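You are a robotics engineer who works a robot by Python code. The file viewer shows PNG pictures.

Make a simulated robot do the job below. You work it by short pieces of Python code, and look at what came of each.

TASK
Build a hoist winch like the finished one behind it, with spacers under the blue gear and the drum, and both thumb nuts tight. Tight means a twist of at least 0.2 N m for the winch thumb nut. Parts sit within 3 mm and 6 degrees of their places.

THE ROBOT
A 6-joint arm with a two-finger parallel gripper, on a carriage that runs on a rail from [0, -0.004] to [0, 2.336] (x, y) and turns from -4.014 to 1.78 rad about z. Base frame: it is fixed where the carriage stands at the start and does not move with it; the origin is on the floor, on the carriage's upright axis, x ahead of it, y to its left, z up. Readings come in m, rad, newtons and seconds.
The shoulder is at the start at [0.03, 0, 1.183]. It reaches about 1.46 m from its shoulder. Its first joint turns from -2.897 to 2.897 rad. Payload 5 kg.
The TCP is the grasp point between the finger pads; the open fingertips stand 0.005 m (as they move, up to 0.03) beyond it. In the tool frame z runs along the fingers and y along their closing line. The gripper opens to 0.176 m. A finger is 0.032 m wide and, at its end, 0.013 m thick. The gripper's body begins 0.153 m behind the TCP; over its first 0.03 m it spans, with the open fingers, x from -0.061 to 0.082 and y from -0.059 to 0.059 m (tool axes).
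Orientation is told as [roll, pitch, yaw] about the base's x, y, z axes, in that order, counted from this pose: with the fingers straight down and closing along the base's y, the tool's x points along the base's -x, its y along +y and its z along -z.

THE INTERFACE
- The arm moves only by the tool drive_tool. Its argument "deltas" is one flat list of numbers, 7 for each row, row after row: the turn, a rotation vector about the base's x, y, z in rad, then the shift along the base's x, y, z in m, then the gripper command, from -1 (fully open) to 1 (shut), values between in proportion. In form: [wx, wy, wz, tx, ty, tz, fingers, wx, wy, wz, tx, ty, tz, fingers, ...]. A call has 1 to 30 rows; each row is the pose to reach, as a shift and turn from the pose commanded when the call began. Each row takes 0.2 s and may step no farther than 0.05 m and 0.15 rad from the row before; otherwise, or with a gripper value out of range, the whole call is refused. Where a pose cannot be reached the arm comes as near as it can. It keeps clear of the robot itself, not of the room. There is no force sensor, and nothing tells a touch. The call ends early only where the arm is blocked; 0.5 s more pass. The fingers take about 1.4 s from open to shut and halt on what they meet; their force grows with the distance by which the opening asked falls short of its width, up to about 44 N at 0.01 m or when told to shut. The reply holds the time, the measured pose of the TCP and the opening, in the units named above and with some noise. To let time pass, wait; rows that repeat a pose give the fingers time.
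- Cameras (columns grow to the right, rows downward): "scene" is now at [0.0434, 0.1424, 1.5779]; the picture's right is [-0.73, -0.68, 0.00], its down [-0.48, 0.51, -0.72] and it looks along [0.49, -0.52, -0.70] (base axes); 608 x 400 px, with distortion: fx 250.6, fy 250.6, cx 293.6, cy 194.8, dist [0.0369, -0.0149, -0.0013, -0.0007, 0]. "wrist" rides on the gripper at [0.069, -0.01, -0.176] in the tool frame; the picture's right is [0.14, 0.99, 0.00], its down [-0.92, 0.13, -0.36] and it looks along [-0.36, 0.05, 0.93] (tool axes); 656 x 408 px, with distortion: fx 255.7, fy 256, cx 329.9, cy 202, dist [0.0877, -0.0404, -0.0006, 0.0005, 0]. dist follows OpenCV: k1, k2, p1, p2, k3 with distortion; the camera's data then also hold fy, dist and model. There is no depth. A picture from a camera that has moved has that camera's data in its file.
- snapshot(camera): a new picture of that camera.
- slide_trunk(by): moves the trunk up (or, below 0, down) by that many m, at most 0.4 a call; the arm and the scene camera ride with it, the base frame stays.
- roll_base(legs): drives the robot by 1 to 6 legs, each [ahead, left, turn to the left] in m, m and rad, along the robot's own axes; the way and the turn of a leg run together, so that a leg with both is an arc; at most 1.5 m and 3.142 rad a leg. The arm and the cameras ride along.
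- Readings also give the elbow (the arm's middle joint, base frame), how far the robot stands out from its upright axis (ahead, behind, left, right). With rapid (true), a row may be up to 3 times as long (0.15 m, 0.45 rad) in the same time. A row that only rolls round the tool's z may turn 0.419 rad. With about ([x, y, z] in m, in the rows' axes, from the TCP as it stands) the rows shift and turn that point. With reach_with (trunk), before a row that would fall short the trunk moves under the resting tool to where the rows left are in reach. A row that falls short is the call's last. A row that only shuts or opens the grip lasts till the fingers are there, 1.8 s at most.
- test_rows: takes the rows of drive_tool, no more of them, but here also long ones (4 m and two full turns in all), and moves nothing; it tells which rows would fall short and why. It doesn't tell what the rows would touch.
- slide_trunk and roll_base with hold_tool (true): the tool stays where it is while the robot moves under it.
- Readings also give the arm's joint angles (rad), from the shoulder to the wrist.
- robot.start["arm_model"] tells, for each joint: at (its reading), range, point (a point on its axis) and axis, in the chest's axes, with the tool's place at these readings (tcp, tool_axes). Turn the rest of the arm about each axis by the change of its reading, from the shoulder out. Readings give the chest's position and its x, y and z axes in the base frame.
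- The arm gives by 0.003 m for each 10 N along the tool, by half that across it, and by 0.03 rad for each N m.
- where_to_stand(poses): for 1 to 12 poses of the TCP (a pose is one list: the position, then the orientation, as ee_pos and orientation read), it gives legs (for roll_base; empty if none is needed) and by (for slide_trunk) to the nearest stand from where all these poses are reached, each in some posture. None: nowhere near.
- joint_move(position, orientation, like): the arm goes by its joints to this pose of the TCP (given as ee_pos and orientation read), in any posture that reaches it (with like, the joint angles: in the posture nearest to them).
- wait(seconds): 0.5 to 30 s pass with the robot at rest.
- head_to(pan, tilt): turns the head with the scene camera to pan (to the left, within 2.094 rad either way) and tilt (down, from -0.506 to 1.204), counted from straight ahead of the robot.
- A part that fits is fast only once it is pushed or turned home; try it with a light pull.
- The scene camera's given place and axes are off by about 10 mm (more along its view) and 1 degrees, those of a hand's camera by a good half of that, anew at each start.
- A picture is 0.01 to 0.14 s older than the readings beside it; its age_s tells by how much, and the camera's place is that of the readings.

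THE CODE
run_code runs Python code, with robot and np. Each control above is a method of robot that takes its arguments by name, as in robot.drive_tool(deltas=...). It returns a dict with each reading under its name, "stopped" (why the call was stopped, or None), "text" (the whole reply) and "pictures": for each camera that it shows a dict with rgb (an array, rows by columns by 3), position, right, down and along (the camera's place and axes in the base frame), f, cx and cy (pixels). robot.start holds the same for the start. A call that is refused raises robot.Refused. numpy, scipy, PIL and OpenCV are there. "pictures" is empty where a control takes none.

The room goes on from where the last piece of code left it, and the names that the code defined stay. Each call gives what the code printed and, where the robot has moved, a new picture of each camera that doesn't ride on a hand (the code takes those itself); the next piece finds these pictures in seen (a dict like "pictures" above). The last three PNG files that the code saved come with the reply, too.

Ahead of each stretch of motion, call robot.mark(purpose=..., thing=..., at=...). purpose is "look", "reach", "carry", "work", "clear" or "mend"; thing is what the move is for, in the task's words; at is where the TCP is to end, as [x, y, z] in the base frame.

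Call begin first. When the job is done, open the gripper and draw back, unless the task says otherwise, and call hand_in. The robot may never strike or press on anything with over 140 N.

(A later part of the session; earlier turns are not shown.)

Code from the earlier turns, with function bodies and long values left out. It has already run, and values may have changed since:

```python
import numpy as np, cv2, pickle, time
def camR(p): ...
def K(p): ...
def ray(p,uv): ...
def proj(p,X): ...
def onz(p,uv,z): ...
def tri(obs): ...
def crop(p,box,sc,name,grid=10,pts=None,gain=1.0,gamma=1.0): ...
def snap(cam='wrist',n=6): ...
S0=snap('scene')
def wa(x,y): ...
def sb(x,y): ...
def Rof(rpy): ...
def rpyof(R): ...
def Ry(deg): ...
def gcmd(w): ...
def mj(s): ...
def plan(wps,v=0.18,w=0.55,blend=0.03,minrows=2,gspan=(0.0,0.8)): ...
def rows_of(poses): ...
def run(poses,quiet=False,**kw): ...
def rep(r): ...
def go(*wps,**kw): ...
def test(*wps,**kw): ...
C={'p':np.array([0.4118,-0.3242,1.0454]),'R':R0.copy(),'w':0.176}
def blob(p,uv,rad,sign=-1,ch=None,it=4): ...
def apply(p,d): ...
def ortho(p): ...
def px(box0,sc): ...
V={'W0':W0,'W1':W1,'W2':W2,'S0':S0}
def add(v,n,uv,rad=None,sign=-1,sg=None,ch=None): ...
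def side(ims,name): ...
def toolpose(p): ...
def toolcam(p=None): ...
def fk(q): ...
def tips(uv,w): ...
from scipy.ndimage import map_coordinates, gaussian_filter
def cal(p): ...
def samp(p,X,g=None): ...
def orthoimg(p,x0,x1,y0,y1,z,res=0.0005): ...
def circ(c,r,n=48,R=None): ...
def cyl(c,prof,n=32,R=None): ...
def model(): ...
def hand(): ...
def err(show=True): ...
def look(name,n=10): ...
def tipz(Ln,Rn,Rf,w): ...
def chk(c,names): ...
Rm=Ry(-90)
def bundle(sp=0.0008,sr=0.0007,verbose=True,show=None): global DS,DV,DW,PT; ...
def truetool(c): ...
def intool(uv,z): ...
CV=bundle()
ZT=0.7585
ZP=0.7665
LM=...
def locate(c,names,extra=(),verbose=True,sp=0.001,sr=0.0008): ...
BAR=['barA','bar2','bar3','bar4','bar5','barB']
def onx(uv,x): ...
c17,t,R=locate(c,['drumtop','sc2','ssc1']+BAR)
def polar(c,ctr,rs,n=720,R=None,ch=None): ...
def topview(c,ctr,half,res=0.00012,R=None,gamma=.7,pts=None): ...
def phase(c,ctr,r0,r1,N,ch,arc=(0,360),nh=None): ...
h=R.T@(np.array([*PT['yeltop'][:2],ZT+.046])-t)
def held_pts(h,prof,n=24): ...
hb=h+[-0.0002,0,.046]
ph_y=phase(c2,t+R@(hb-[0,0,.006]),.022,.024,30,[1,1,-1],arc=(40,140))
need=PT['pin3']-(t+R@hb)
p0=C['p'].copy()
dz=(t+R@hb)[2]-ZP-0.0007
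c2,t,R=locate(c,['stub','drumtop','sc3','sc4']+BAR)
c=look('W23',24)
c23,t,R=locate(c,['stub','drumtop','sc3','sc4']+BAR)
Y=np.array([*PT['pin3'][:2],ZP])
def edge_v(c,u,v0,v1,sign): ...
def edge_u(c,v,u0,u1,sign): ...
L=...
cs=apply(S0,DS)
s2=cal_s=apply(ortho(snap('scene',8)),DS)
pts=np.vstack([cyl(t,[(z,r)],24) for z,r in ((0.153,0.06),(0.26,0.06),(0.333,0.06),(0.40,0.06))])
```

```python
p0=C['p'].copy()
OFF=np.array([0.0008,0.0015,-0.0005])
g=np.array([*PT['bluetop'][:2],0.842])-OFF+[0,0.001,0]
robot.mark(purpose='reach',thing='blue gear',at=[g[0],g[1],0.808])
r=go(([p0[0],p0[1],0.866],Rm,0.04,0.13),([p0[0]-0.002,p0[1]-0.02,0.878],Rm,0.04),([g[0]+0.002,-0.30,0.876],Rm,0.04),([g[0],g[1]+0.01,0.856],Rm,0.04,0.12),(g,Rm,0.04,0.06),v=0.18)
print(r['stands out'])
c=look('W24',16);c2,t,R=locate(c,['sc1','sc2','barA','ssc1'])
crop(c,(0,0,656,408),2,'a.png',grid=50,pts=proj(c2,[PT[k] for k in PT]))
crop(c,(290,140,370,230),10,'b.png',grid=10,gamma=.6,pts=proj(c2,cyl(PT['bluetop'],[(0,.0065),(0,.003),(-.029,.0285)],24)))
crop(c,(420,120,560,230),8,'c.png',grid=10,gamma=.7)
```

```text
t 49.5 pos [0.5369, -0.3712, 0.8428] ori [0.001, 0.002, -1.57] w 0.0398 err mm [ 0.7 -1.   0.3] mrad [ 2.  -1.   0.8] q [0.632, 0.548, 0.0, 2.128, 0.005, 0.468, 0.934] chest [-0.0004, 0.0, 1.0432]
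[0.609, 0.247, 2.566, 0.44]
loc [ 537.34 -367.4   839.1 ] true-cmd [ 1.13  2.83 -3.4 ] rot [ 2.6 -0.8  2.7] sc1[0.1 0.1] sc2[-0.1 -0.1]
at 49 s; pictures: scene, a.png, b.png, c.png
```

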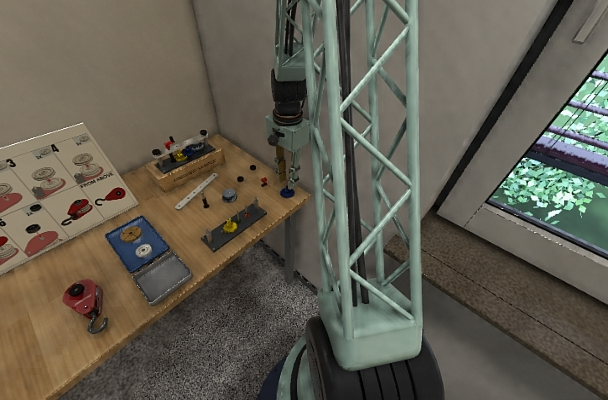

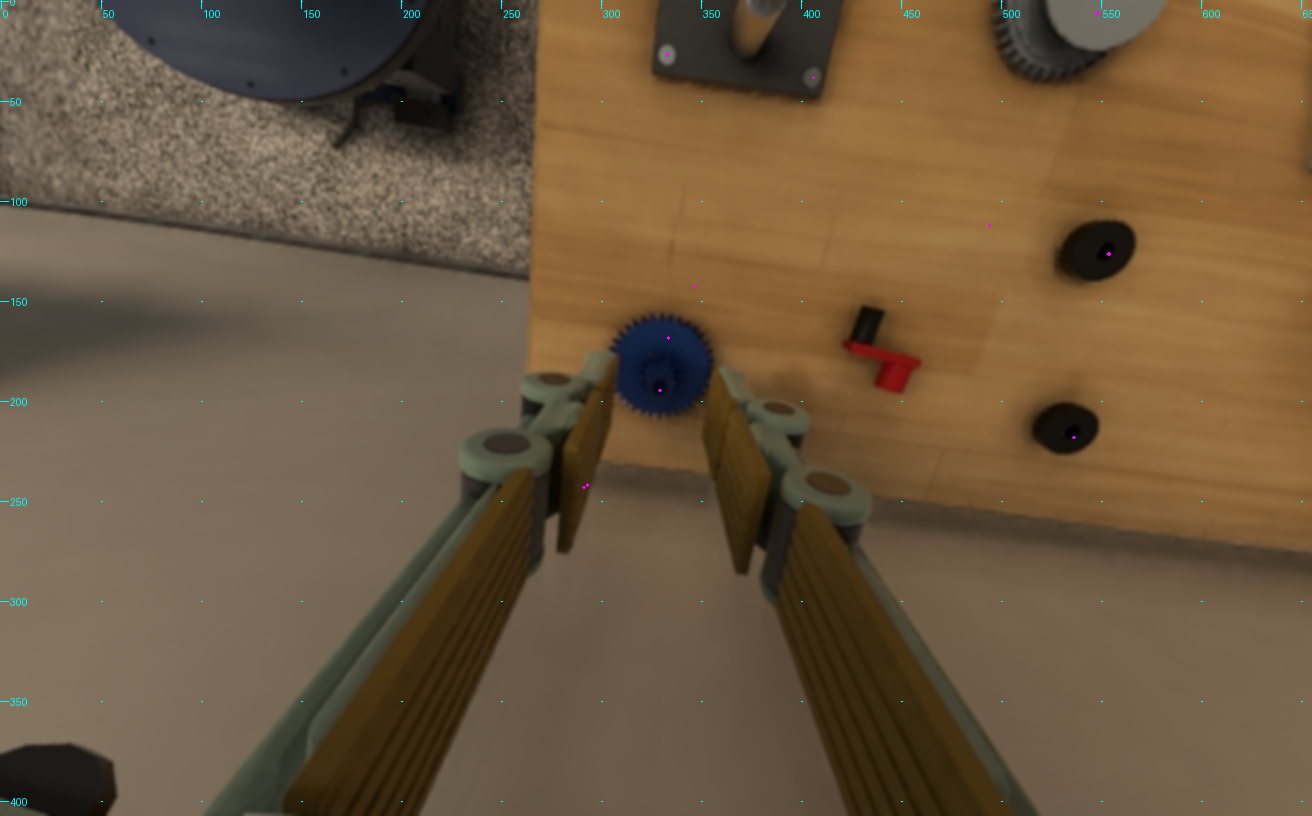

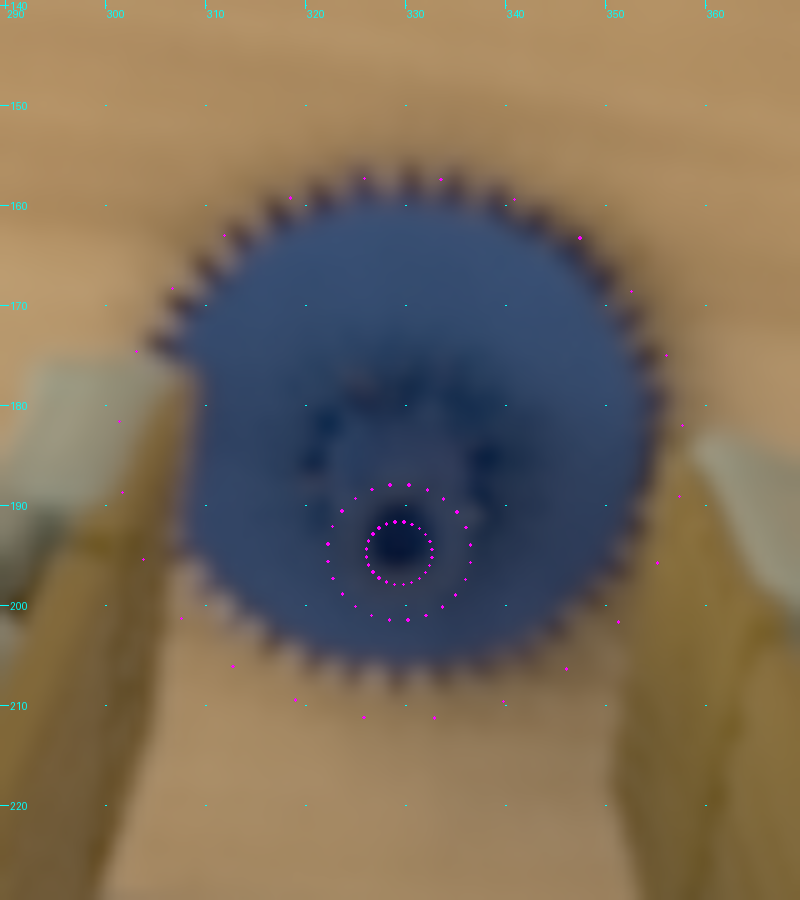

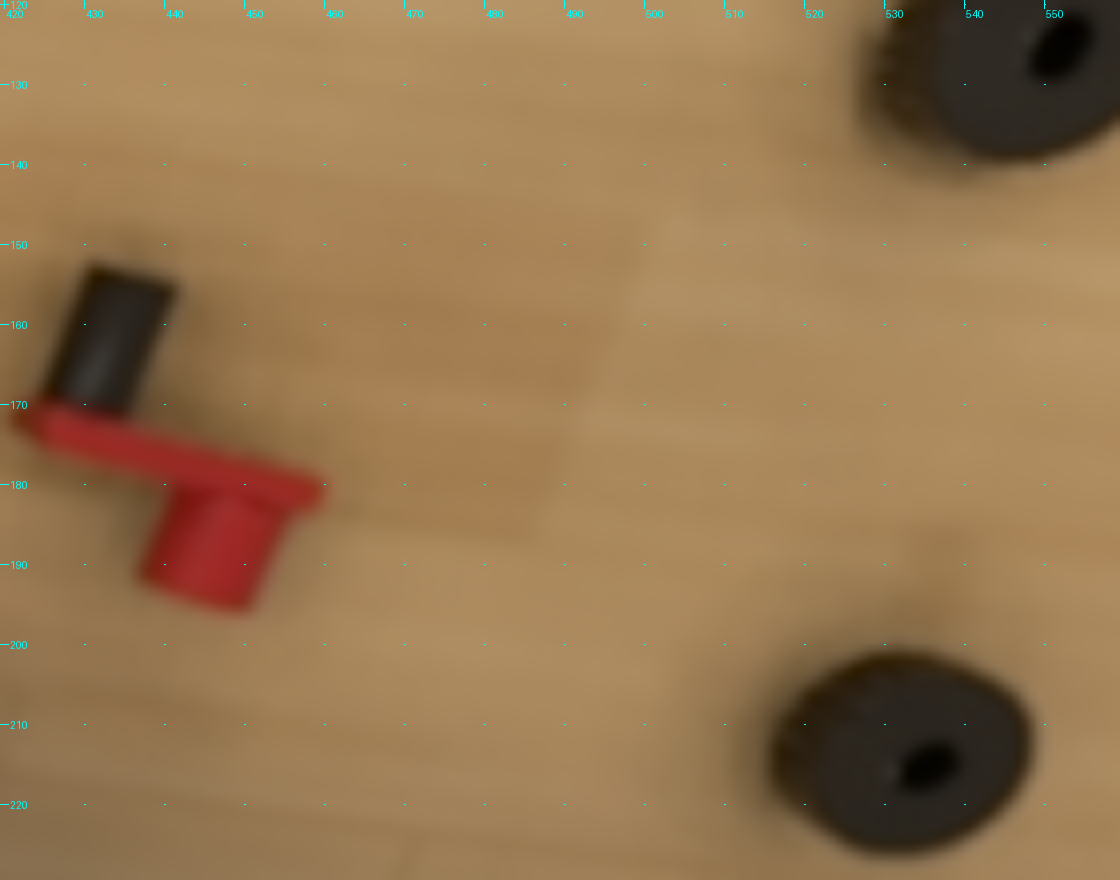

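```python
def addauto(k,names):
    cc,_,_=locate(cal(V[k]),names,verbose=False)
    for n in names:
        u=proj(cc,PT[n])[0]
        if not(8<u[0]<648 and 8<u[1]<400): continue
        rr,sg=LM[n];e=proj(cc,circ(PT[n],rr,16));rad=np.linalg.norm(e-u,axis=1).max()+1.8
        b=np.array(blob(cc,u,rad,sg,it=6))
        if np.linalg.norm(b-u)<1.2: add(k,n,b,sg=.2)
    return cc
cA=addauto('W10',['sc3','sc4','drumtop']+BAR[1:]);cB=addauto('W11',['sc4','stub']+BAR);cC=addauto('W17',['drumtop','sc2','ssc1']+BAR);cD=addauto('W23',['stub','sc3','sc4']+BAR);cE=addauto('W20',['stub','sc3','sc4','drumtop']+BAR);cF=addauto('W24',['sc1','sc2'])
pp=lambda cc:proj(cc,[PT[k] for k in PT])
side([crop(cB,(150,0,290,300),4,None,grid=10,gamma=.7,pts=pp(cB)),crop(cC,(185,0,290,140),8,None,grid=10,gamma=.7,pts=pp(cC))],'a.png')
side([crop(cF,(320,0,425,55),9,None,grid=10,gamma=.7,pts=pp(cF)),crop(cF,(520,105,575,145),9,None,grid=10,gamma=.5,pts=pp(cF))],'b.png')
crop(cA,(125,100,260,315),6,'c.png',grid=10,gamma=.7,pts=pp(cA))
```

```text
at 49 s; pictures: a.png, b.png, c.png
```

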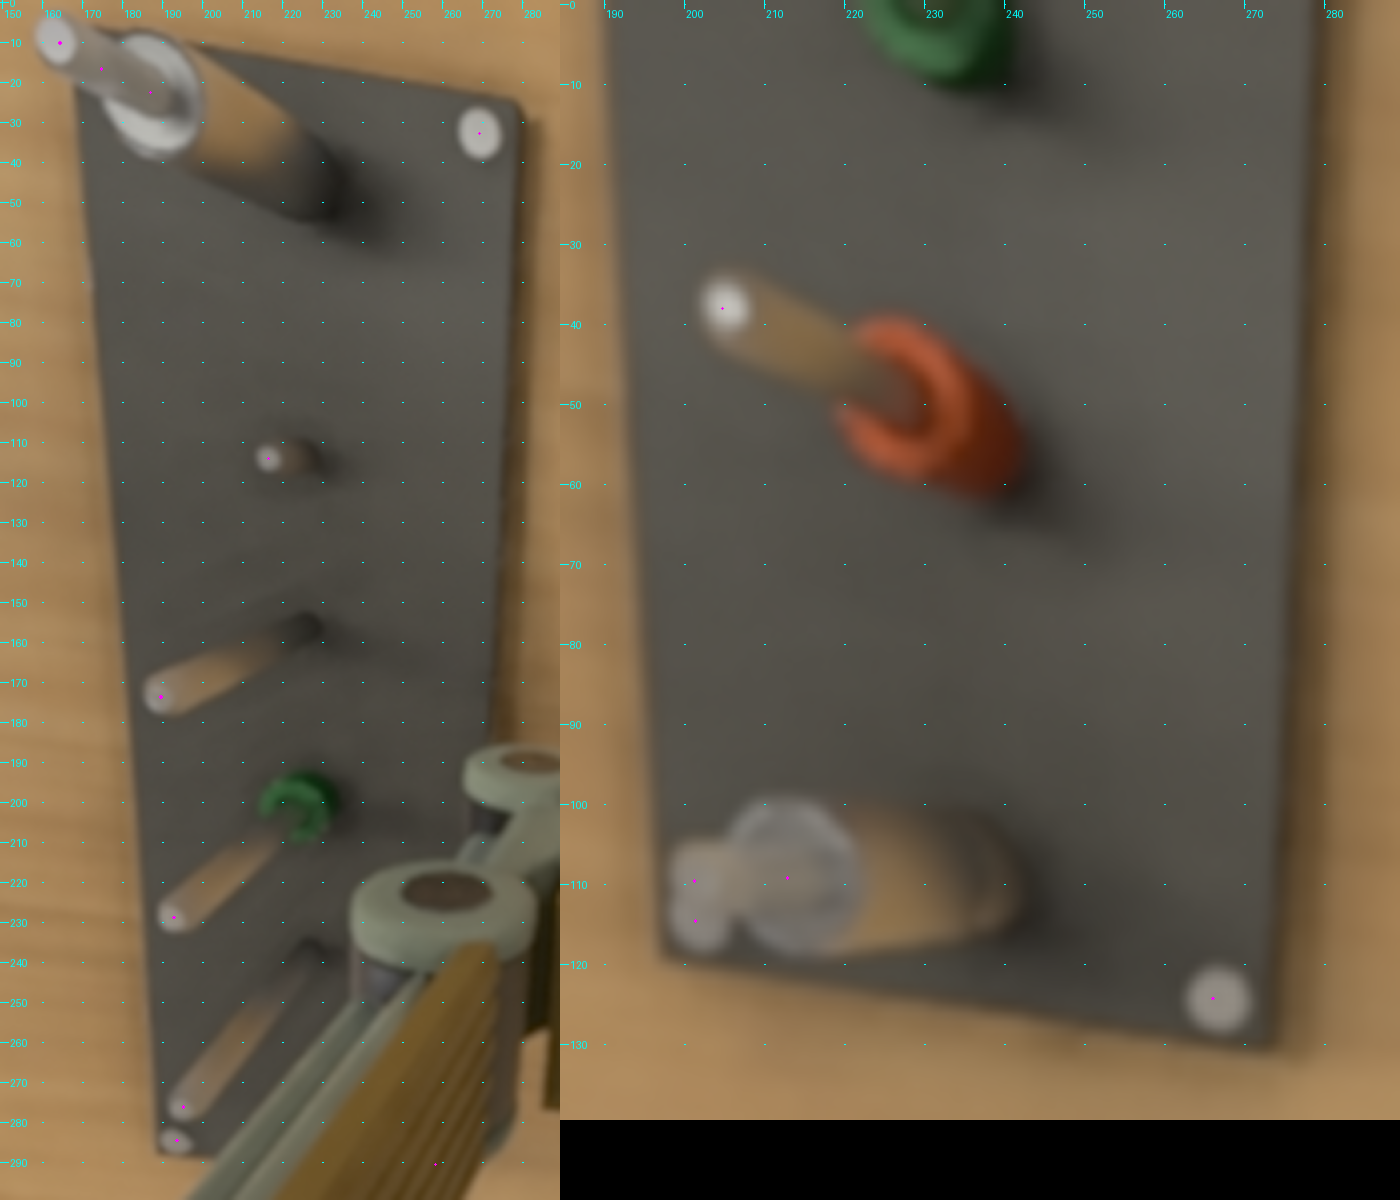

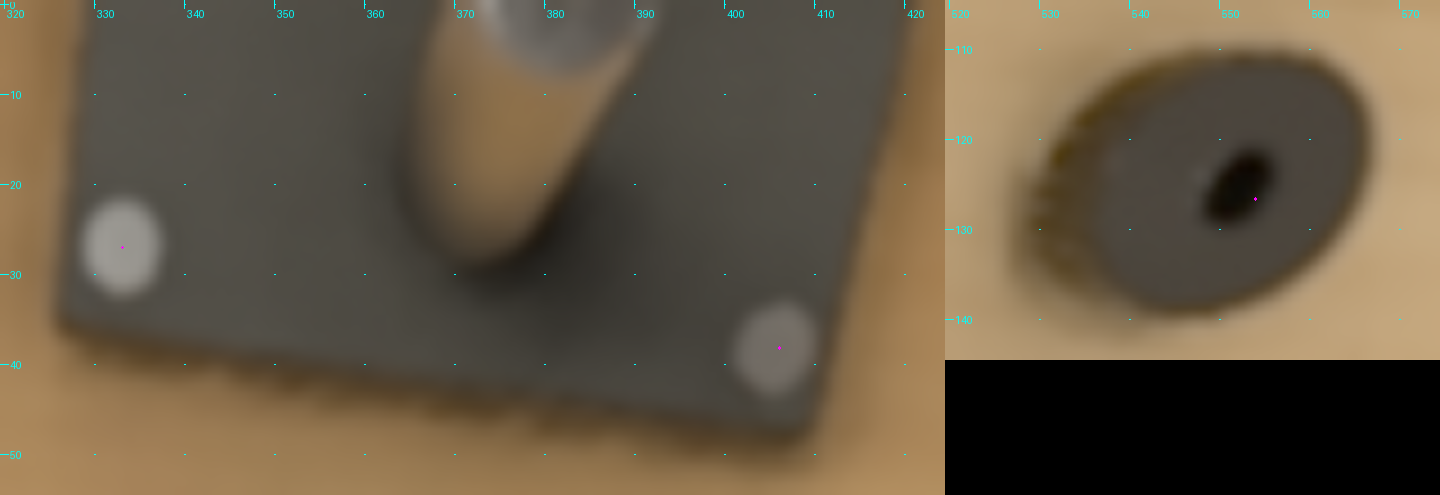

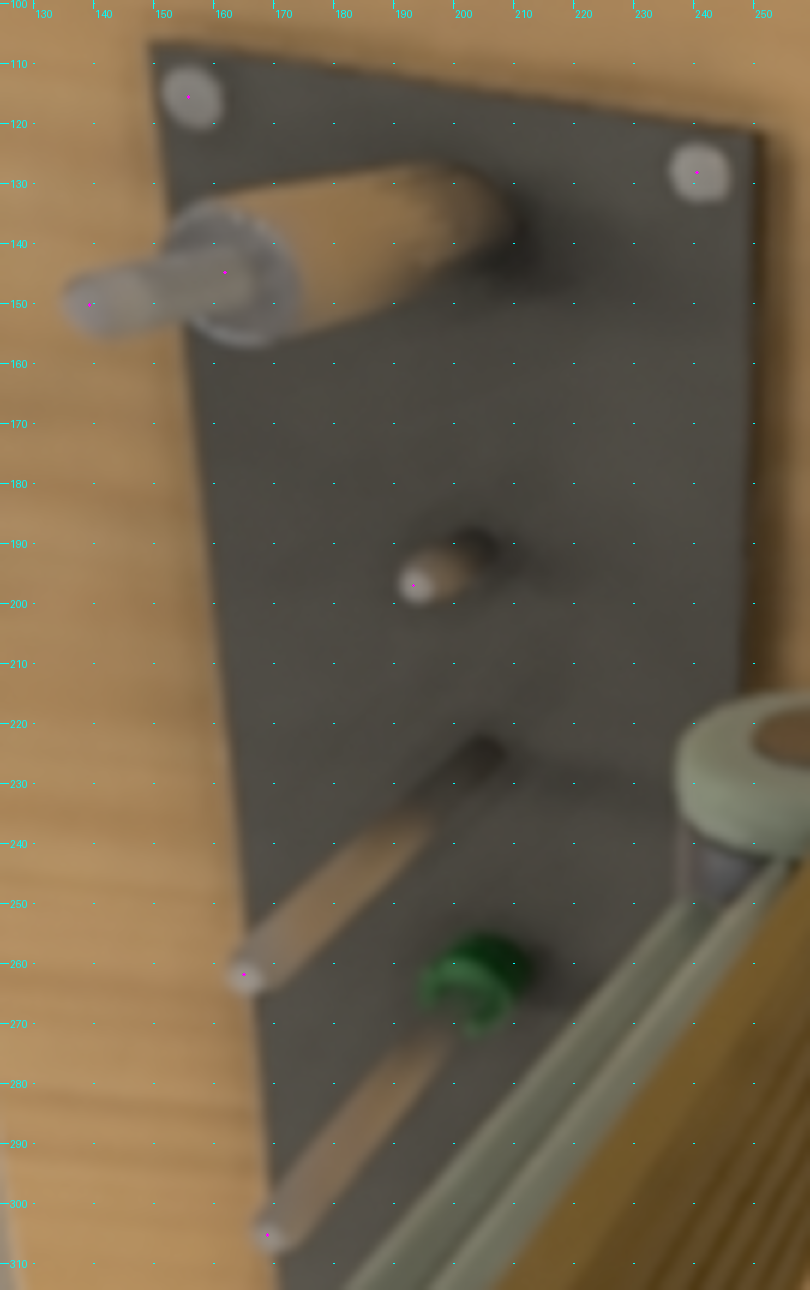

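```python
add('W11','stud2',(163.2,9.3),sg=.4);add('W11','post2',(187,23.2),sg=.5);add('W11','pin3',(188.8,173.4),sg=.4);add('W11','pin2',(192.3,228.8),sg=.4);add('W11','pin1',(194.8,276.5),sg=.4);add('W11','sc1',(193.3,284.7),sg=.3)
add('W17','pin1',(205.1,37.5),sg=.25);add('W17','post1',(213.6,108.9),sg=.4);add('W17','nut2',blob(c17,proj(c17,PT['nut2'])[0],4.5),sg=.4);add('W17','bluetop',blob(c17,proj(c17,PT['bluetop'])[0],3.5),sg=.3)
add('W10','stub',(193.6,197),sg=.3);add('W10','pin3',(165.2,262.1),sg=.4);add('W10','pin2',(169,305.6),sg=.4);add('W10','stud2',(138.5,150.2),sg=.6);add('W10','post2',(162.8,145),sg=.5)
add('W24','nut2',(551.9,125.2),sg=.35);add('W24','nut1',(535.3,215.2),sg=.35);add('W24','bluetop',(329.4,193.6),sg=.3)
CV=bundle(show=['sc1','sc2','sc3','sc4','pin1','pin2','pin3','stub','stud1','stud2','post1','post2','nut1','nut2','bluetop','drumtop','shafttop']+BAR)
```

```text
cost 58.6 n 302 DW [ 1.5  -4.1  -0.47  8.25 -7.23  1.56] sd [0.31 0.25 0.39 0.82 1.08 1.35]
W0 true-cam [ 0.04 -0.09  0.96] true-ee [-0.18  1.   -0.05] true-cmd 
W1 true-cam [-0.28  0.04 -0.39] true-ee [ 0.33  1.14 -0.08] true-cmd 
W2 true-cam [-0.25 -0.1   0.22] true-ee [1.3  1.95 0.94] true-cmd 
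W3 true-cam [-0.16 -0.33  0.01] true-ee [0.88 0.33 1.33] true-cmd [ 0.88  1.33 -0.87]
W4 true-cam [-1.2  -0.45 -0.77] true-ee [1.21 0.98 0.3 ] true-cmd [1.21 1.18 0.4 ]
W5 true-cam [ 0.39 -0.63 -0.2 ] true-ee [ 0.8   1.23 -0.05] true-cmd [1.4  0.73 0.25]
W10 true-cam [ 0.5  -0.04 -0.73] true-ee [0.56 0.68 0.69] true-cmd [ 0.58  1.67 -0.71]
W11 true-cam [0.1  0.55 0.47] true-ee [ 0.66  0.5  -0.08] true-cmd [ 0.86  0.9  -1.48]
W17 true-cam [0.3 0.7 0.8] true-ee [1.08 0.98 0.19] true-cmd [ 0.3   1.04 -0.21]
W20 true-cam [-0.09  0.34 -0.12] true-ee [0.74 1.97 0.5 ] true-cmd [ 0.91  1.28 -2.11]
W23 true-cam [ 1.18  0.14 -0.14] true-ee [ 1.05  1.46 -0.1 ] true-cmd [ 0.52  1.07 -0.91]
W24 true-cam [-0.63  0.01 -0.  ] true-ee [ 0.1   2.49 -1.07] true-cmd [ 0.79  1.52 -0.77]
bar2 [ 805.7 -187.5  766. ] W0:[ 0.1 -0.2] W1:[-0. -0.] W2:[ 0. -0.] S0:[0.1 0.1] W5:[-0.  0.] W10:[ 0.1 -0.1] W11:[-0.1  0. ] W17:[0.2 0. ] W23:[-0.  0.] W20:[-0. -0.]
bar3 [ 795.3 -153.1  766. ] W0:[0.  0.1] W1:[0. 0.] S0:[ 0.1 -0.1] W3:[ 0.1 -0. ] W4:[-0.1 -0. ] W5:[-0. -0.] W10:[ 0.1 -0.1] W11:[-0.1  0. ] W17:[-0.  0.] W23:[-0.1  0.1] W20:[-0.1  0.1]
bar4 [ 784.9 -118.7  765.9] W0:[-0. -0.] W1:[0. 0.] S0:[0.1 0.1] W3:[-0.  0.] W4:[-0.  0.] W5:[ 0. -0.] W10:[0. 0.] W11:[ 0. -0.] W23:[-0.  0.] W20:[0. 0.]
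bar5 [775.7 -88.5 765.9] W0:[-0.   0.1] W1:[-0. -0.] S0:[0.1 0.2] W3:[-0.  0.] W4:[-0.1  0. ] W5:[ 0.1 -0. ] W10:[-0.  0.] W11:[0. 0.] W23:[-0.1 -0. ] W20:[ 0. -0.]
barA [ 818.8 -230.   766. ] W0:[-0.  -0.1] W1:[0.1 0.1] W2:[-0.1  0. ] S0:[0.  0.1] W5:[-0.1 -0.1] W11:[ 0. -0.] W17:[0.1 0.1] W23:[0.1 0.1] W20:[-0.   0.1]
barB [762.9 -46.5 765.9] W0:[-0.  -0.1] W1:[0. 0.] S0:[0. 0.] W3:[-0.1  0. ] W4:[-0.  0.] W5:[0.1 0. ] W10:[ 0.  -0.1] W11:[ 0. -0.] W23:[-0.1  0. ] W20:[-0. -0.]
bluetop [ 536.8 -370.6  794.7] W0:[-0.1 -0.3] W2:[0.3 0.1] S0:[0.2 0. ] W5:[-0.  -0.1] W17:[-0.2  0.3] W24:[ 0.2 -0.3]
drumtop [ 675.1 -199.6  786. ] W0:[-0.1 -0.2] W1:[-0.  -0.3] W2:[ 0. -0.] S0:[ 0.2 -0. ] W3:[ 0.3 -0.2] W4:[0.2 0.1] W5:[-0.1 -0. ] W10:[-0.1  0.1] W17:[ 0.1 -0. ] W20:[0.  0.1]
nut1 [ 744.1 -373.4  772.6] W0:[0.1 0.3] W1:[1. 0.] W2:[-0.3  0.1] S0:[0.1 0.1] W24:[0.  0.4]
nut2 [ 722.8 -289.3  772.3] W0:[0.  0.1] W1:[-0.2  0.1] W2:[-0.1 -0. ] S0:[-0.  -0.2] W5:[ 0.2 -0. ] W17:[-0.4 -0.6] W24:[0.1 0.2]
pin1 [ 551.6 -184.5  821.5] W0:[-0.  0.] W2:[-0.5 -0. ] S0:[-0.  -0.5] W5:[-0.1 -0.1] W11:[ 0. -0.] W17:[-0.1  0.1]
pin2 [ 551.6 -148.5  821.5] W0:[0.1 0.2] W2:[-0.  0.] S0:[-0.1 -0.6] W11:[0.2 0.1] W10:[-0.  -0.2]
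pin3 [ 551.6 -112.6  821.5] W0:[0.2 0.5] W2:[0.1 0.1] S0:[ 0.2 -0.5] W5:[0.1 0. ] W11:[0.3 0.2] W10:[-0.1 -0.1]
post1 [ 551.5 -229.   812.6] W5:[-0.4 -0.2] W2:[ 0.4 -0.1] W17:[-0.1 -0. ]
post2 [551.7 -37.2 812.6] W2:[0.4 0.1] W5:[-0.4  0.3] W11:[ 0.1 -0.5] W10:[-0.1 -0.1]
sc1 [ 521.3 -239.1  766.7] W0:[-0.  -0.1] W2:[-0.1  0. ] W24:[ 0. -0.] W11:[ 0. -0.]
sc2 [ 581.8 -239.   766.7] W0:[-0.1  0.3] W2:[0.5 0.3] W17:[ 0.  -0.1] W24:[-0.2 -0. ]
sc3 [521.6 -27.2 766.7] W2:[0.1 0. ] S0:[-0.2  0.4] W3:[-0.3 -0.1] W4:[ 0.  -0.2] W5:[-0.   0.1] W23:[-0.1  0.1] W20:[ 0.2 -0.1]
sc4 [581.8 -27.1 766.6] W2:[-0.  0.] W5:[0.  0.1] W10:[-0.1  0.1] W11:[-0.  -0.1] W23:[ 0.3 -0.1] W20:[-0.2  0. ]
shafttop [ 697.  -113.5  833.4] W0:[-0.   0.3] W1:[-0.2  0. ] W2:[-0.3  0.4] S0:[-0.1  0.7] W5:[ 0.1 -0.2]
stub [551.6 -81.2 781.6] W2:[0.1 0.1] S0:[0.  0.8] W5:[-0.2 -0. ] W11:[-0.1  0. ] W23:[ 0.1 -0.2] W20:[ 0.1 -0. ] W10:[0.2 0.1]
stud1 [ 551.5 -229.   832.2] W0:[-0.1  0.5] W2:[-0.2  0.3] S0:[-0.1 -0.5] W5:[0.1 0.5]
stud2 [551.7 -37.1 832.3] W2:[-0.2 -0.5] S0:[-0.4 -0.6] W5:[0.1 0.3] W11:[0.  0.2] W10:[0.4 0.3]
at 49 s; pictures: none, as the robot has not moved
```

```python
ZT=0.758;ZP=0.766
Bl=np.array([*PT['bluetop'][:2],ZT])
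print('phase on table',phase(CV['W24'],Bl+[0,0,.005],.026,.028,36,[-1,-1,0],arc=(50,130)),[phase(CV['W24'],Bl+[0,0,z],.008,.0105,12,[0,1,1],arc=(0,180)) for z in (.013,.016)])
g=np.array([Bl[0],Bl[1]+0.0007,0.8075])-[0.0007,0.0015,-0.0006]
r=go((g,Rm,0.032),v=0.07);print(r['stands out'])
c=look('W25',16);c25,t,R=locate(c,['sc1','sc2'],extra=[('nut2',blob(c,proj(c,PT['nut2'])[0],6),.4),('nut1',blob(c,proj(c,PT['nut1'])[0],6),.4)])
b=blob(c,proj(c25,Bl+[0,0,.037])[0],5,ch=[0,0,1]);print(b,onz(c25,[b],ZT+.037))
r=run([(C['p'].copy(),Rm,0.0)])
c=look('W26',16);c26,t,R=locate(c,['sc1','sc2'],extra=[('nut2',blob(c,proj(c,PT['nut2'])[0],6),.4),('nut1',blob(c,proj(c,PT['nut1'])[0],6),.4)])
h=R.T@(Bl+[0,0,.037]-t);print(h*1e3);h[1]=-0.0001;ax=R.T@[0,0,-1.];ax[1]=0;hb=h+ax*.037;print(hb*1e3)
side([crop(c25,(290,150,370,240),9,None,grid=10,gamma=.6,pts=proj(c25,cyl(Bl,[(.037,.0065),(.037,.0033),(.008,.0285)],24))),crop(c26,(290,150,370,240),9,None,grid=10,gamma=.6,pts=held_pts(h,[(0,.0065),(0,.0033),(.029,.0285)]))],'a.png')
print('phase held',phase(c26,t+R@(hb-[0,0,.005]),.026,.028,36,[-1,-1,0],arc=(50,130)))
```

```text
phase on table {36: (np.float64(7.77), np.float64(6.48))} [{12: (np.float64(0.71), np.float64(24.83))}, {12: (np.float64(0.44), np.float64(18.84))}]
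t 50.9 pos [0.5359, -0.3706, 0.8076] ori [-0.001, 0.003, -1.57] w 0.0321 err mm [-0.2  0.8 -0.5] mrad [3.  1.  0.8] q [0.634, 0.597, 0.0, 2.14, 0.005, 0.408, 0.932] chest [-0.0002, -0.0001, 1.0431]
[0.608, 0.247, 2.566, 0.441]
loc [ 536.56 -369.27  807.26] true-cmd [ 0.48  2.16 -0.84] rot [3.1 2.4 1.7] sc1[0.1 0.1] sc2[-0.1 -0.2] nut2[-0.   0.4] nut1[0.1 0. ]
(np.float64(329.6571070820395), np.float64(206.74127015927078)) [[ 0.53645542 -0.3705728   0.795     ]]
t 51.6 pos [0.536, -0.3707, 0.8077] ori [0.003, 0.0, -1.57] w 0.0129 err mm [-0.1  0.7 -0.4] mrad [ 0.  -3.   0.8] q [0.632, 0.595, 0.0, 2.143, 0.002, 0.401, 0.934] chest [-0.0003, -0.0001, 1.0431]
loc [ 536.6  -369.54  807.33] true-cmd [ 0.52  1.89 -0.77] rot [ 0.7 -1.9  2. ] sc1[-0.   0.2] sc2[ 0.1 -0.4] nut2[-0.3  0.2] nut1[-0.2  0.1]
[-1.09886005  0.15249068 12.32712825]
[-1.12425132 -0.1        49.32705281]
phase held {36: (np.float64(7.62), np.float64(6.0))}
at 52 s; pictures: scene, a.png
```

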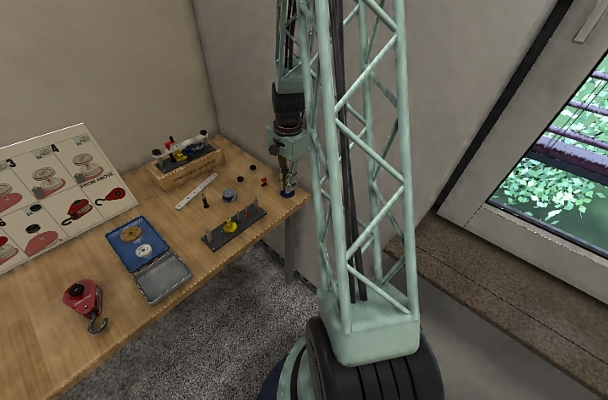

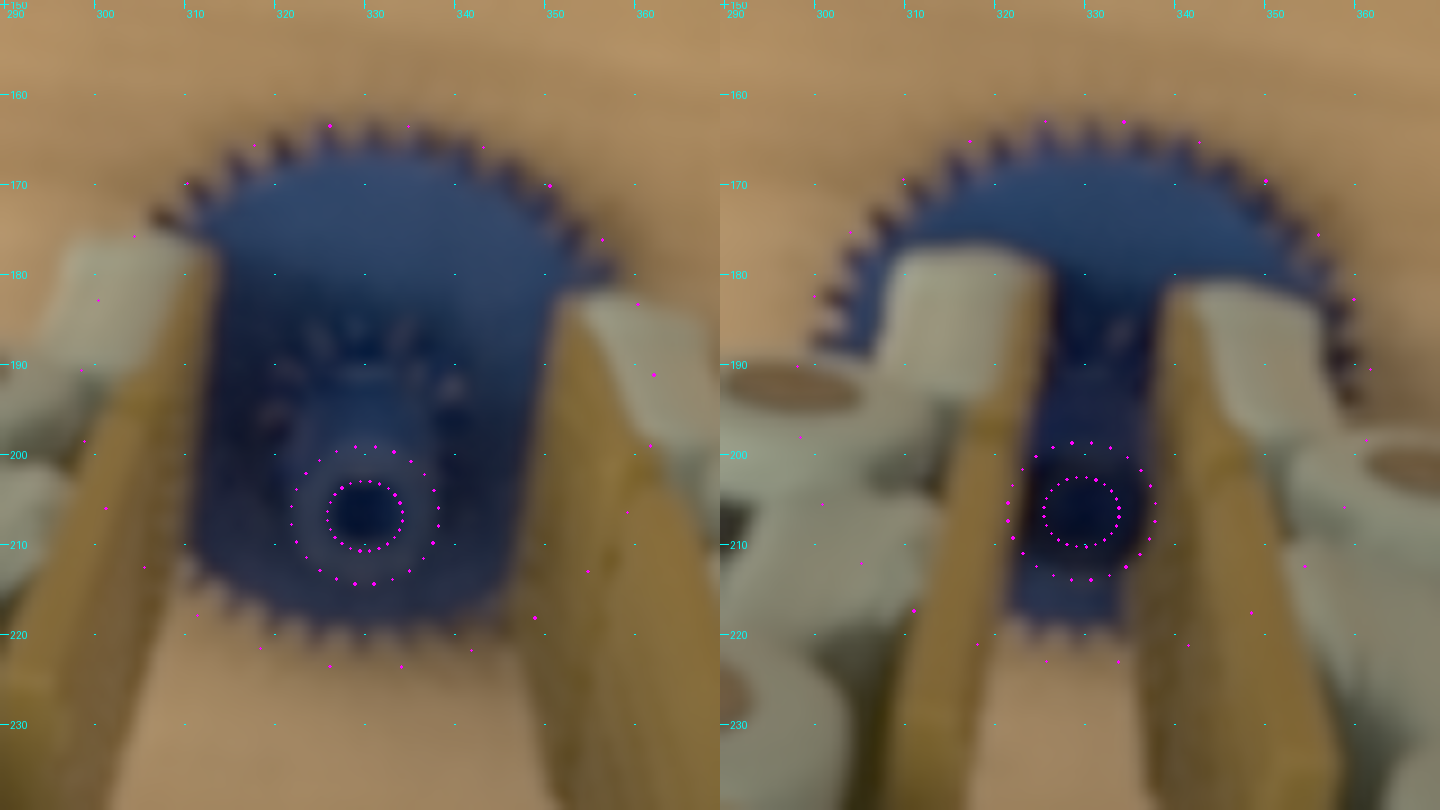

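```python
print([phase(c25,Bl+[0,0,z],.008,.0105,12,[1,1,1],arc=(10,190)) for z in (.013,.015,.017)])
h[0]=-0.0012;hb[0]=-0.00125
Rb=Ry(-94.3)
OFF=np.array([0.0008,0.0013,-0.0012])
g=PT['pin2']+[0,0,0.003]-Rb@hb-OFF;print(g)
robot.mark(purpose='carry',thing='blue gear',at=[g[0],g[1],0.824])
p0=C['p'].copy()
r=go(([p0[0],p0[1]+0.004,0.85],Rm,0),([0.541,-0.325,0.893],Ry(-91),0),([g[0],g[1]-0.03,0.896],Rb,0),([g[0],g[1],0.886],Rb,0,0.1),(g,Rb,0,0.04),v=0.16)
c=look('W27',20);c2,t,R=locate(c,['stub','drumtop','sc3','sc4']+BAR)
print('need',(PT['pin2']-(t+R@hb))*1e3)
print('blue',phase(c2,t+R@(hb-[0,0,.005]),.026,.028,36,[-1,-1,0],arc=(50,130)),'yellow',phase(c2,Y+[0,0,.006],.022,.024,30,[1,1,-1],arc=(40,140)),[phase(c2,Y+[0,0,z],.008,.0105,12,[1,1,0],arc=(0,180)) for z in (.013,.016)])
crop(c,(285,110,380,240),9,'c.png',grid=5,gamma=.6,pts=np.vstack([held_pts(h,[(0,.0065),(0,.0033),(.029,.0285)])]))
```

```text
[{12: (np.float64(1.55), np.float64(1.85))}, {12: (np.float64(1.16), np.float64(0.07))}, {12: (np.float64(0.35), np.float64(19.61))}]
[ 0.55095608 -0.14861011  0.87501063]
t 54.7 pos [0.5497, -0.1487, 0.8756] ori [0.0, -0.002, -1.639] w 0.0129 err mm [-1.3 -0.1  0.6] mrad [-2.   0.1  6.8] q [0.278, 0.419, 0.0, 2.297, -0.005, 0.424, 1.37] chest [-0.0003, -0.0001, 1.0432]
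loc [ 550.54 -147.84  875.77] true-cmd [-0.42  0.77  0.76] rot [-2.5  0.   5. ] stub[ 0.1 -0. ] drumtop[-0.2  0. ] sc3[0.1 0. ] sc4[-0.5  0. ] barA[0.1 0. ] bar2[0. 0.] bar3[-0.1  0. ] bar4[ 0.1 -0.1] bar5[ 0.1 -0. ] barB[-0.  0.]
need [ 1.21348345  0.6536158  -4.96369662]
blue {36: (np.float64(2.43), np.float64(1.34))} yellow {30: (np.float64(8.17), np.float64(9.81))} [{12: (np.float64(2.34), np.float64(15.24))}, {12: (np.float64(2.81), np.float64(15.52))}]
at 55 s; pictures: scene, c.png
```

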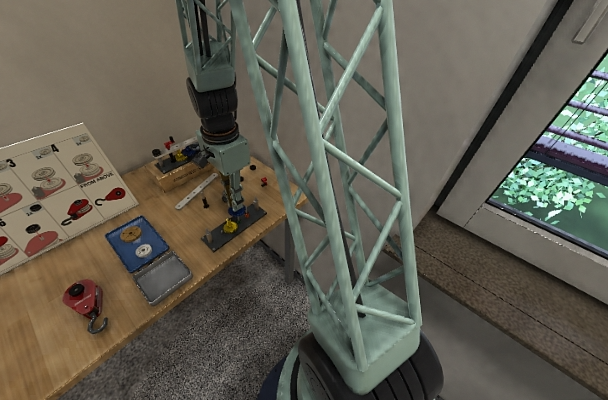

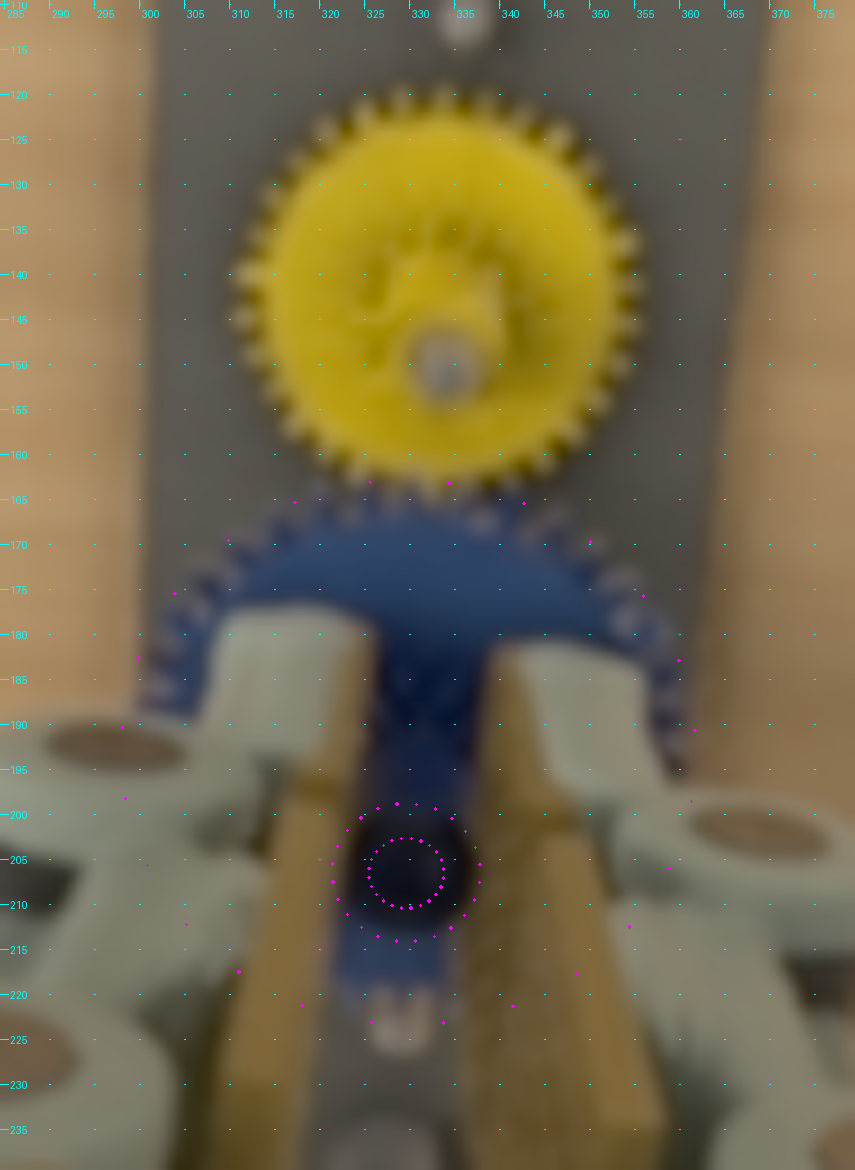

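```python
c27=dict(c2);c27['rgb']=snap('wrist',48)['rgb']
def sharp(c,s=1.3,k=2.0):
    q=dict(c);a=c['rgb'];q['rgb']=np.clip(a+k*(a-gaussian_filter(a,(s,s,0))),0,255);return q
def teeth(ctr,r,N,ph): 
    a=np.radians(ph+np.arange(N)*360/N);return np.array(ctr)+np.c_[r*np.cos(a),r*np.sin(a),0*a]
Y=np.array([*PT['pin3'][:2],ZP]);Y0=np.array([*PT['yeltop'][:2],ZT])
ims=[]
for cc,ct in ((c27,Y),(locate(cal(V['W23']),['stub','sc3','sc4']+BAR,verbose=False)[0],Y),(CV['W17'],Y0),(CV['W1'],Y0)):
    ims.append(topview(sharp(cc),ct+[0,0,.017],.016,res=.00008,gamma=1,pts=teeth(ct,.0125,12,9.5)))
side(ims,'a.png')
side([topview(sharp(c25),Bl+[0,0,.017],.016,res=.00007,gamma=.6,pts=teeth(Bl,.0125,12,6.2)),topview(sharp(CV['W24']),Bl+[0,0,.017],.016,res=.00007,gamma=.6,pts=teeth(Bl,.0125,12,6.2)),topview(sharp(CV['W17']),Bl+[0,0,.017],.016,res=.00007,gamma=.6,pts=teeth(Bl,.0125,12,6.2))],'b.png')
```

```text
at 55 s; pictures: a.png, b.png
```

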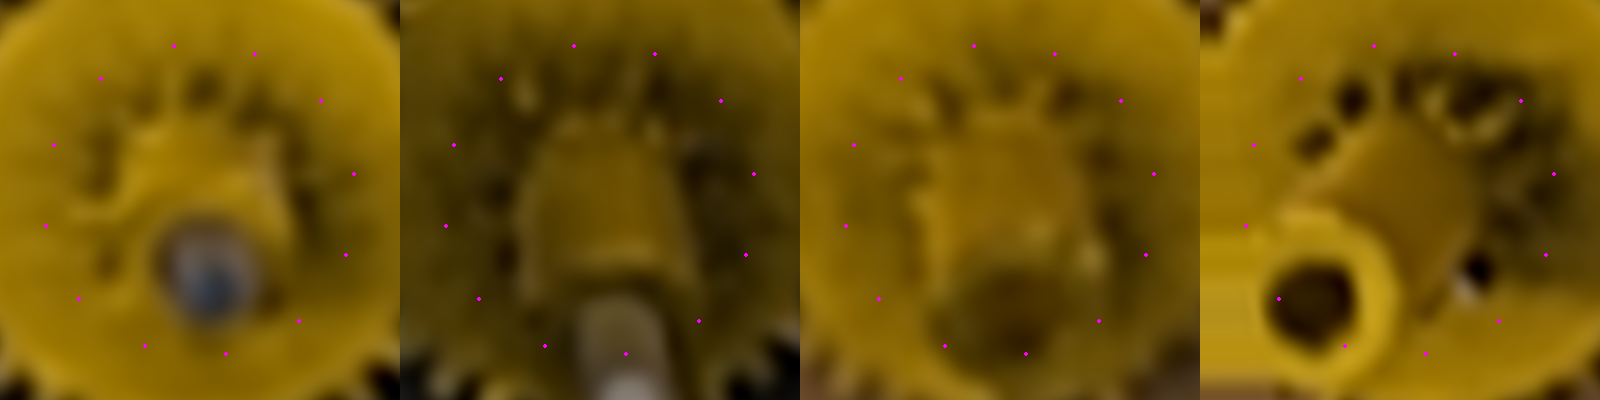

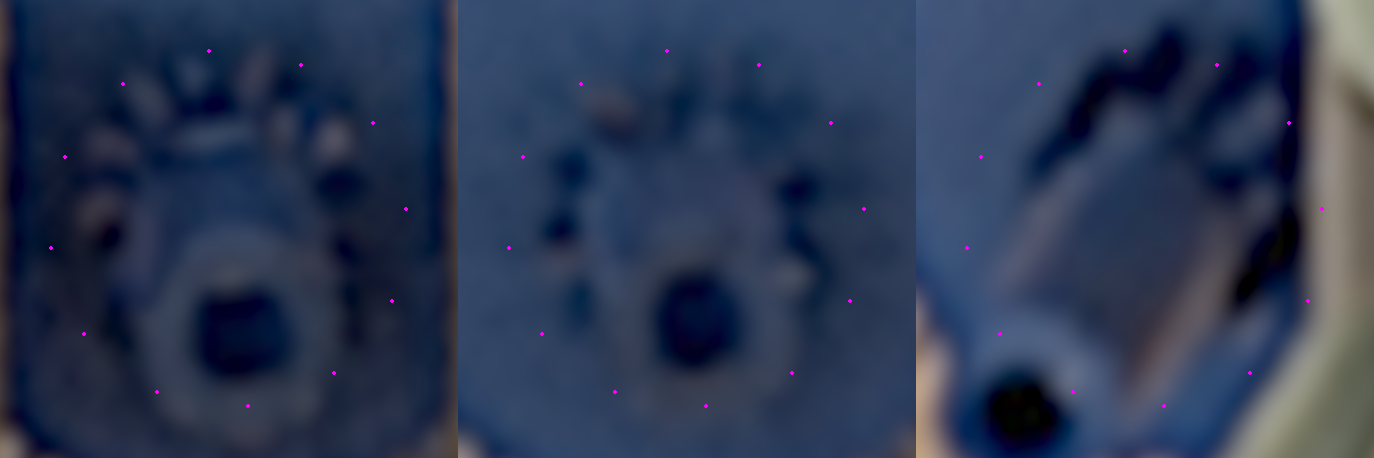

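```python
Rb=Ry(-96.5)
p0=C['p'].copy()
r=go((p0+[0.0008,0.0006,-0.003],Rb,0,0.01))
c=look('W28',12);c2,t,R=locate(c,['stub','drumtop','sc3']+BAR)
need=PT['pin2']-(t+R@hb);print('need',need*1e3)
print('blue',phase(c2,t+R@(hb-[0,0,.005]),.026,.028,36,[-1,-1,0],arc=(50,130)))
if np.hypot(*need[:2])<0.0007:
    p0=C['p'].copy()
    r=go((p0+[need[0]*.8,need[1]*.8,need[2]-0.001],Rb,0,0.01),(p0+[need[0]*.8,need[1]*.8,-0.013],Rb,0,0.025))
    c=look('W29',12);c2,t,R=locate(c,['stub','drumtop','sc3']+BAR)
    need=PT['pin2']-(t+R@hb);print('need',need*1e3)
crop(c,(285,110,380,240),7,'c.png',grid=5,gamma=.6,pts=np.vstack([held_pts(h,[(0,.0065),(0,.0033),(.029,.0285)])]))
```

```text
t 55.6 pos [0.5508, -0.1466, 0.8708] ori [-0.001, -0.002, -1.682] w 0.0129 err mm [-1.   1.4 -1.2] mrad [-1.9  1.2  2.2] q [0.272, 0.428, 0.0, 2.297, -0.01, 0.419, 1.421] chest [-0.0002, -0.0001, 1.0431]
loc [ 552.29 -146.11  871.33] true-cmd [ 0.54  1.9  -0.68] rot [-4.1  2.2  1.3] stub[ 0.1 -0.1] drumtop[-0.2 -0.1] sc3[-0.1  0.2] barA[0.1 0. ] bar2[-0.  0.] bar3[0. 0.] bar4[ 0.1 -0. ] bar5[ 0. -0.] barB[ 0. -0.]
need [-0.38579286 -1.00383117 -0.52687929]
blue {36: (np.float64(6.83), np.float64(9.27))}
at 56 s; pictures: scene, c.png
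```

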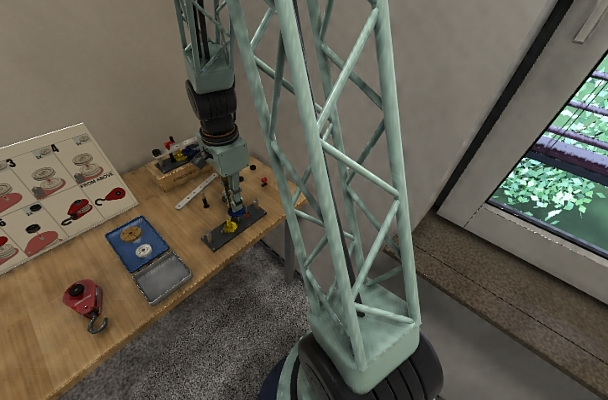

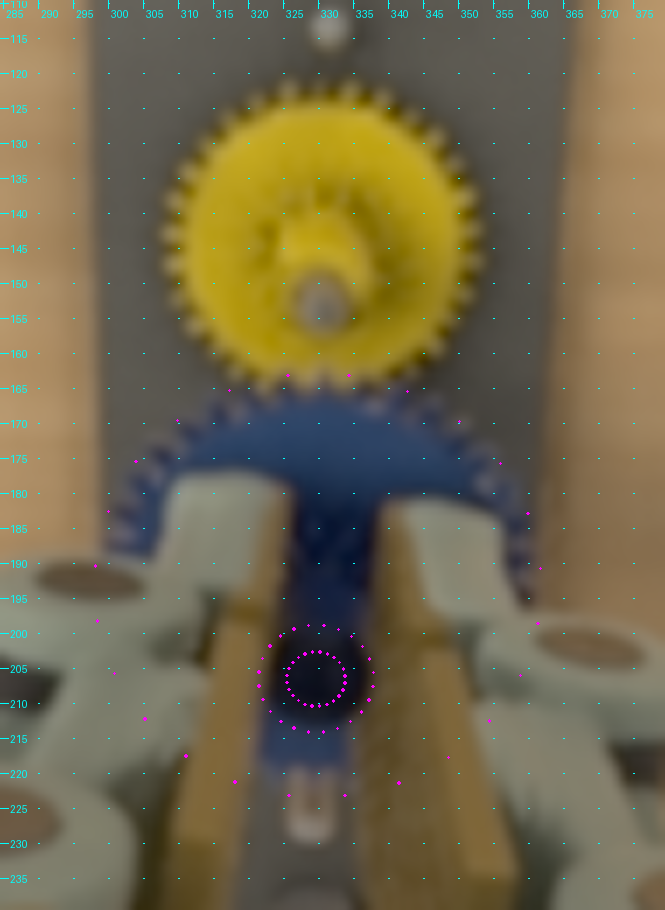

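```python
p0=C['p'].copy()
r=go((p0+[-0.0004,-0.0009,-0.0005],Rb,0,0.004),(p0+[-0.0004,-0.0009,-0.011],Rb,0,0.02))
c=look('W29',12);c2,t,R=locate(c,['stub','drumtop','sc3']+BAR)
need=PT['pin2']-(t+R@hb);print('need',need*1e3)
print('blue',phase(c2,t+R@(hb-[0,0,.005]),.026,.028,36,[-1,-1,0],arc=(50,130)))
crop(c,(285,110,380,240),7,'c.png',grid=5,gamma=.6,pts=np.vstack([held_pts(h,[(0,.0065),(0,.0033),(.029,.0285)])]))
```

```text
t 57.3 pos [0.5506, -0.1482, 0.859] ori [-0.001, -0.002, -1.682] w 0.0129 err mm [-0.8  0.7 -2. ] mrad [-1.9  1.2  2.2] q [0.276, 0.447, 0.0, 2.304, -0.009, 0.391, 1.415] chest [-0.0002, -0.0001, 1.0431]
loc [ 551.82 -147.33  859.74] true-cmd [ 0.46  1.58 -1.27] rot [-3.6  2.   2.3] stub[ 0.3 -0.6] drumtop[0.  0.1] sc3[-0.2  0.2] barA[0. 0.] bar2[-0.1  0. ] bar3[-0.1 -0. ] bar4[-0. -0.] bar5[0.1 0. ] barB[-0. -0.]
need [ 0.07791575  0.19054774 11.06835669]
blue {36: (np.float64(7.5), np.float64(9.34))}
at 57 s; pictures: scene, c.png
```

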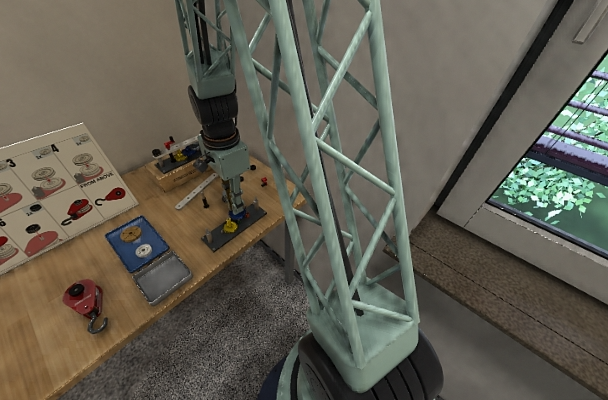

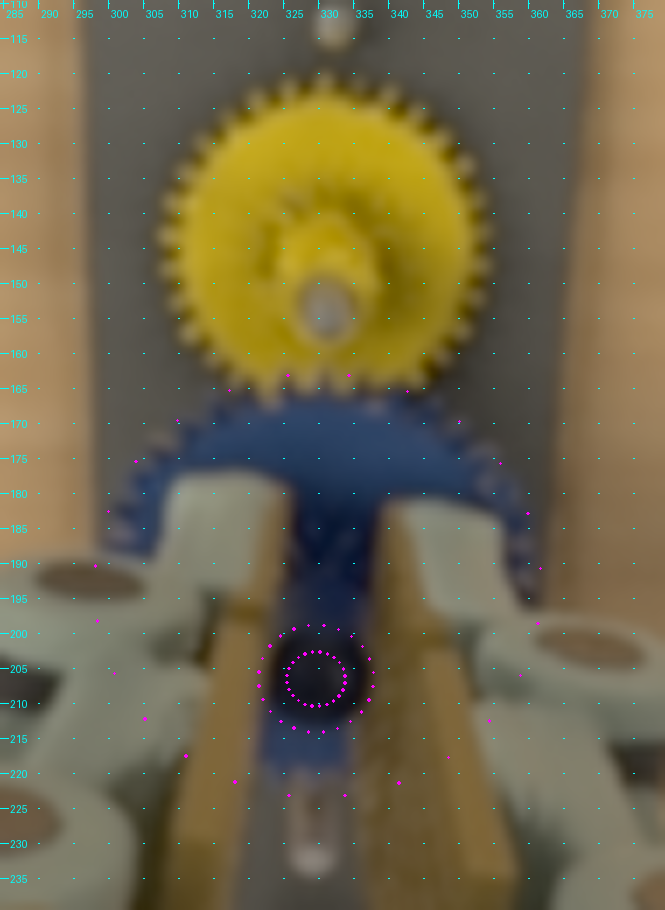

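```python
p0=C['p'].copy();zb=(t+R@hb)[2]
r=go((p0+[0,0,0.787-zb],Rb,0,0.05),(p0+[0,0,0.7795-zb],Rb,0,0.02))
c=look('W30',12);c2,t,R=locate(c,['drumtop','sc3']+BAR)
print('bottom',(t+R@hb)*1e3)
print('yellow',phase(c2,Y+[0,0,.006],.022,.024,30,[1,1,-1],arc=(40,140)))
side([crop(cal(V['W29']),(285,110,380,240),7,None,grid=5,gamma=.6,pts=held_pts(h,[(0,.0065),(0,.0033),(.029,.0285)])),crop(c,(285,110,380,240),7,None,grid=5,gamma=.6,pts=held_pts(h,[(0,.0065),(0,.0033),(.029,.0285)]))],'c.png')
```

```text
t 58.9 pos [0.5516, -0.1485, 0.8285] ori [0.001, -0.002, -1.682] w 0.0129 err mm [ 0.2  0.4 -1.6] mrad [-2.1 -0.8  2.2] q [0.274, 0.496, 0.0, 2.32, -0.012, 0.326, 1.419] chest [-0.0004, -0.0001, 1.0432]
loc [ 551.67 -147.09  829.82] true-cmd [ 0.32  1.82 -0.28] rot [-3.7  1.4  2.9] drumtop[ 0.  -0.1] sc3[-0.  0.] barA[0.1 0.1] bar2[-0.   0.1] bar3[-0. -0.] bar4[-0.  0.] bar5[-0.  0.] barB[ 0. -0.]
bottom [ 551.36514801 -148.49905553  780.49430855]
yellow {30: (np.float64(11.6), np.float64(8.17))}
at 59 s; pictures: scene, c.png
```

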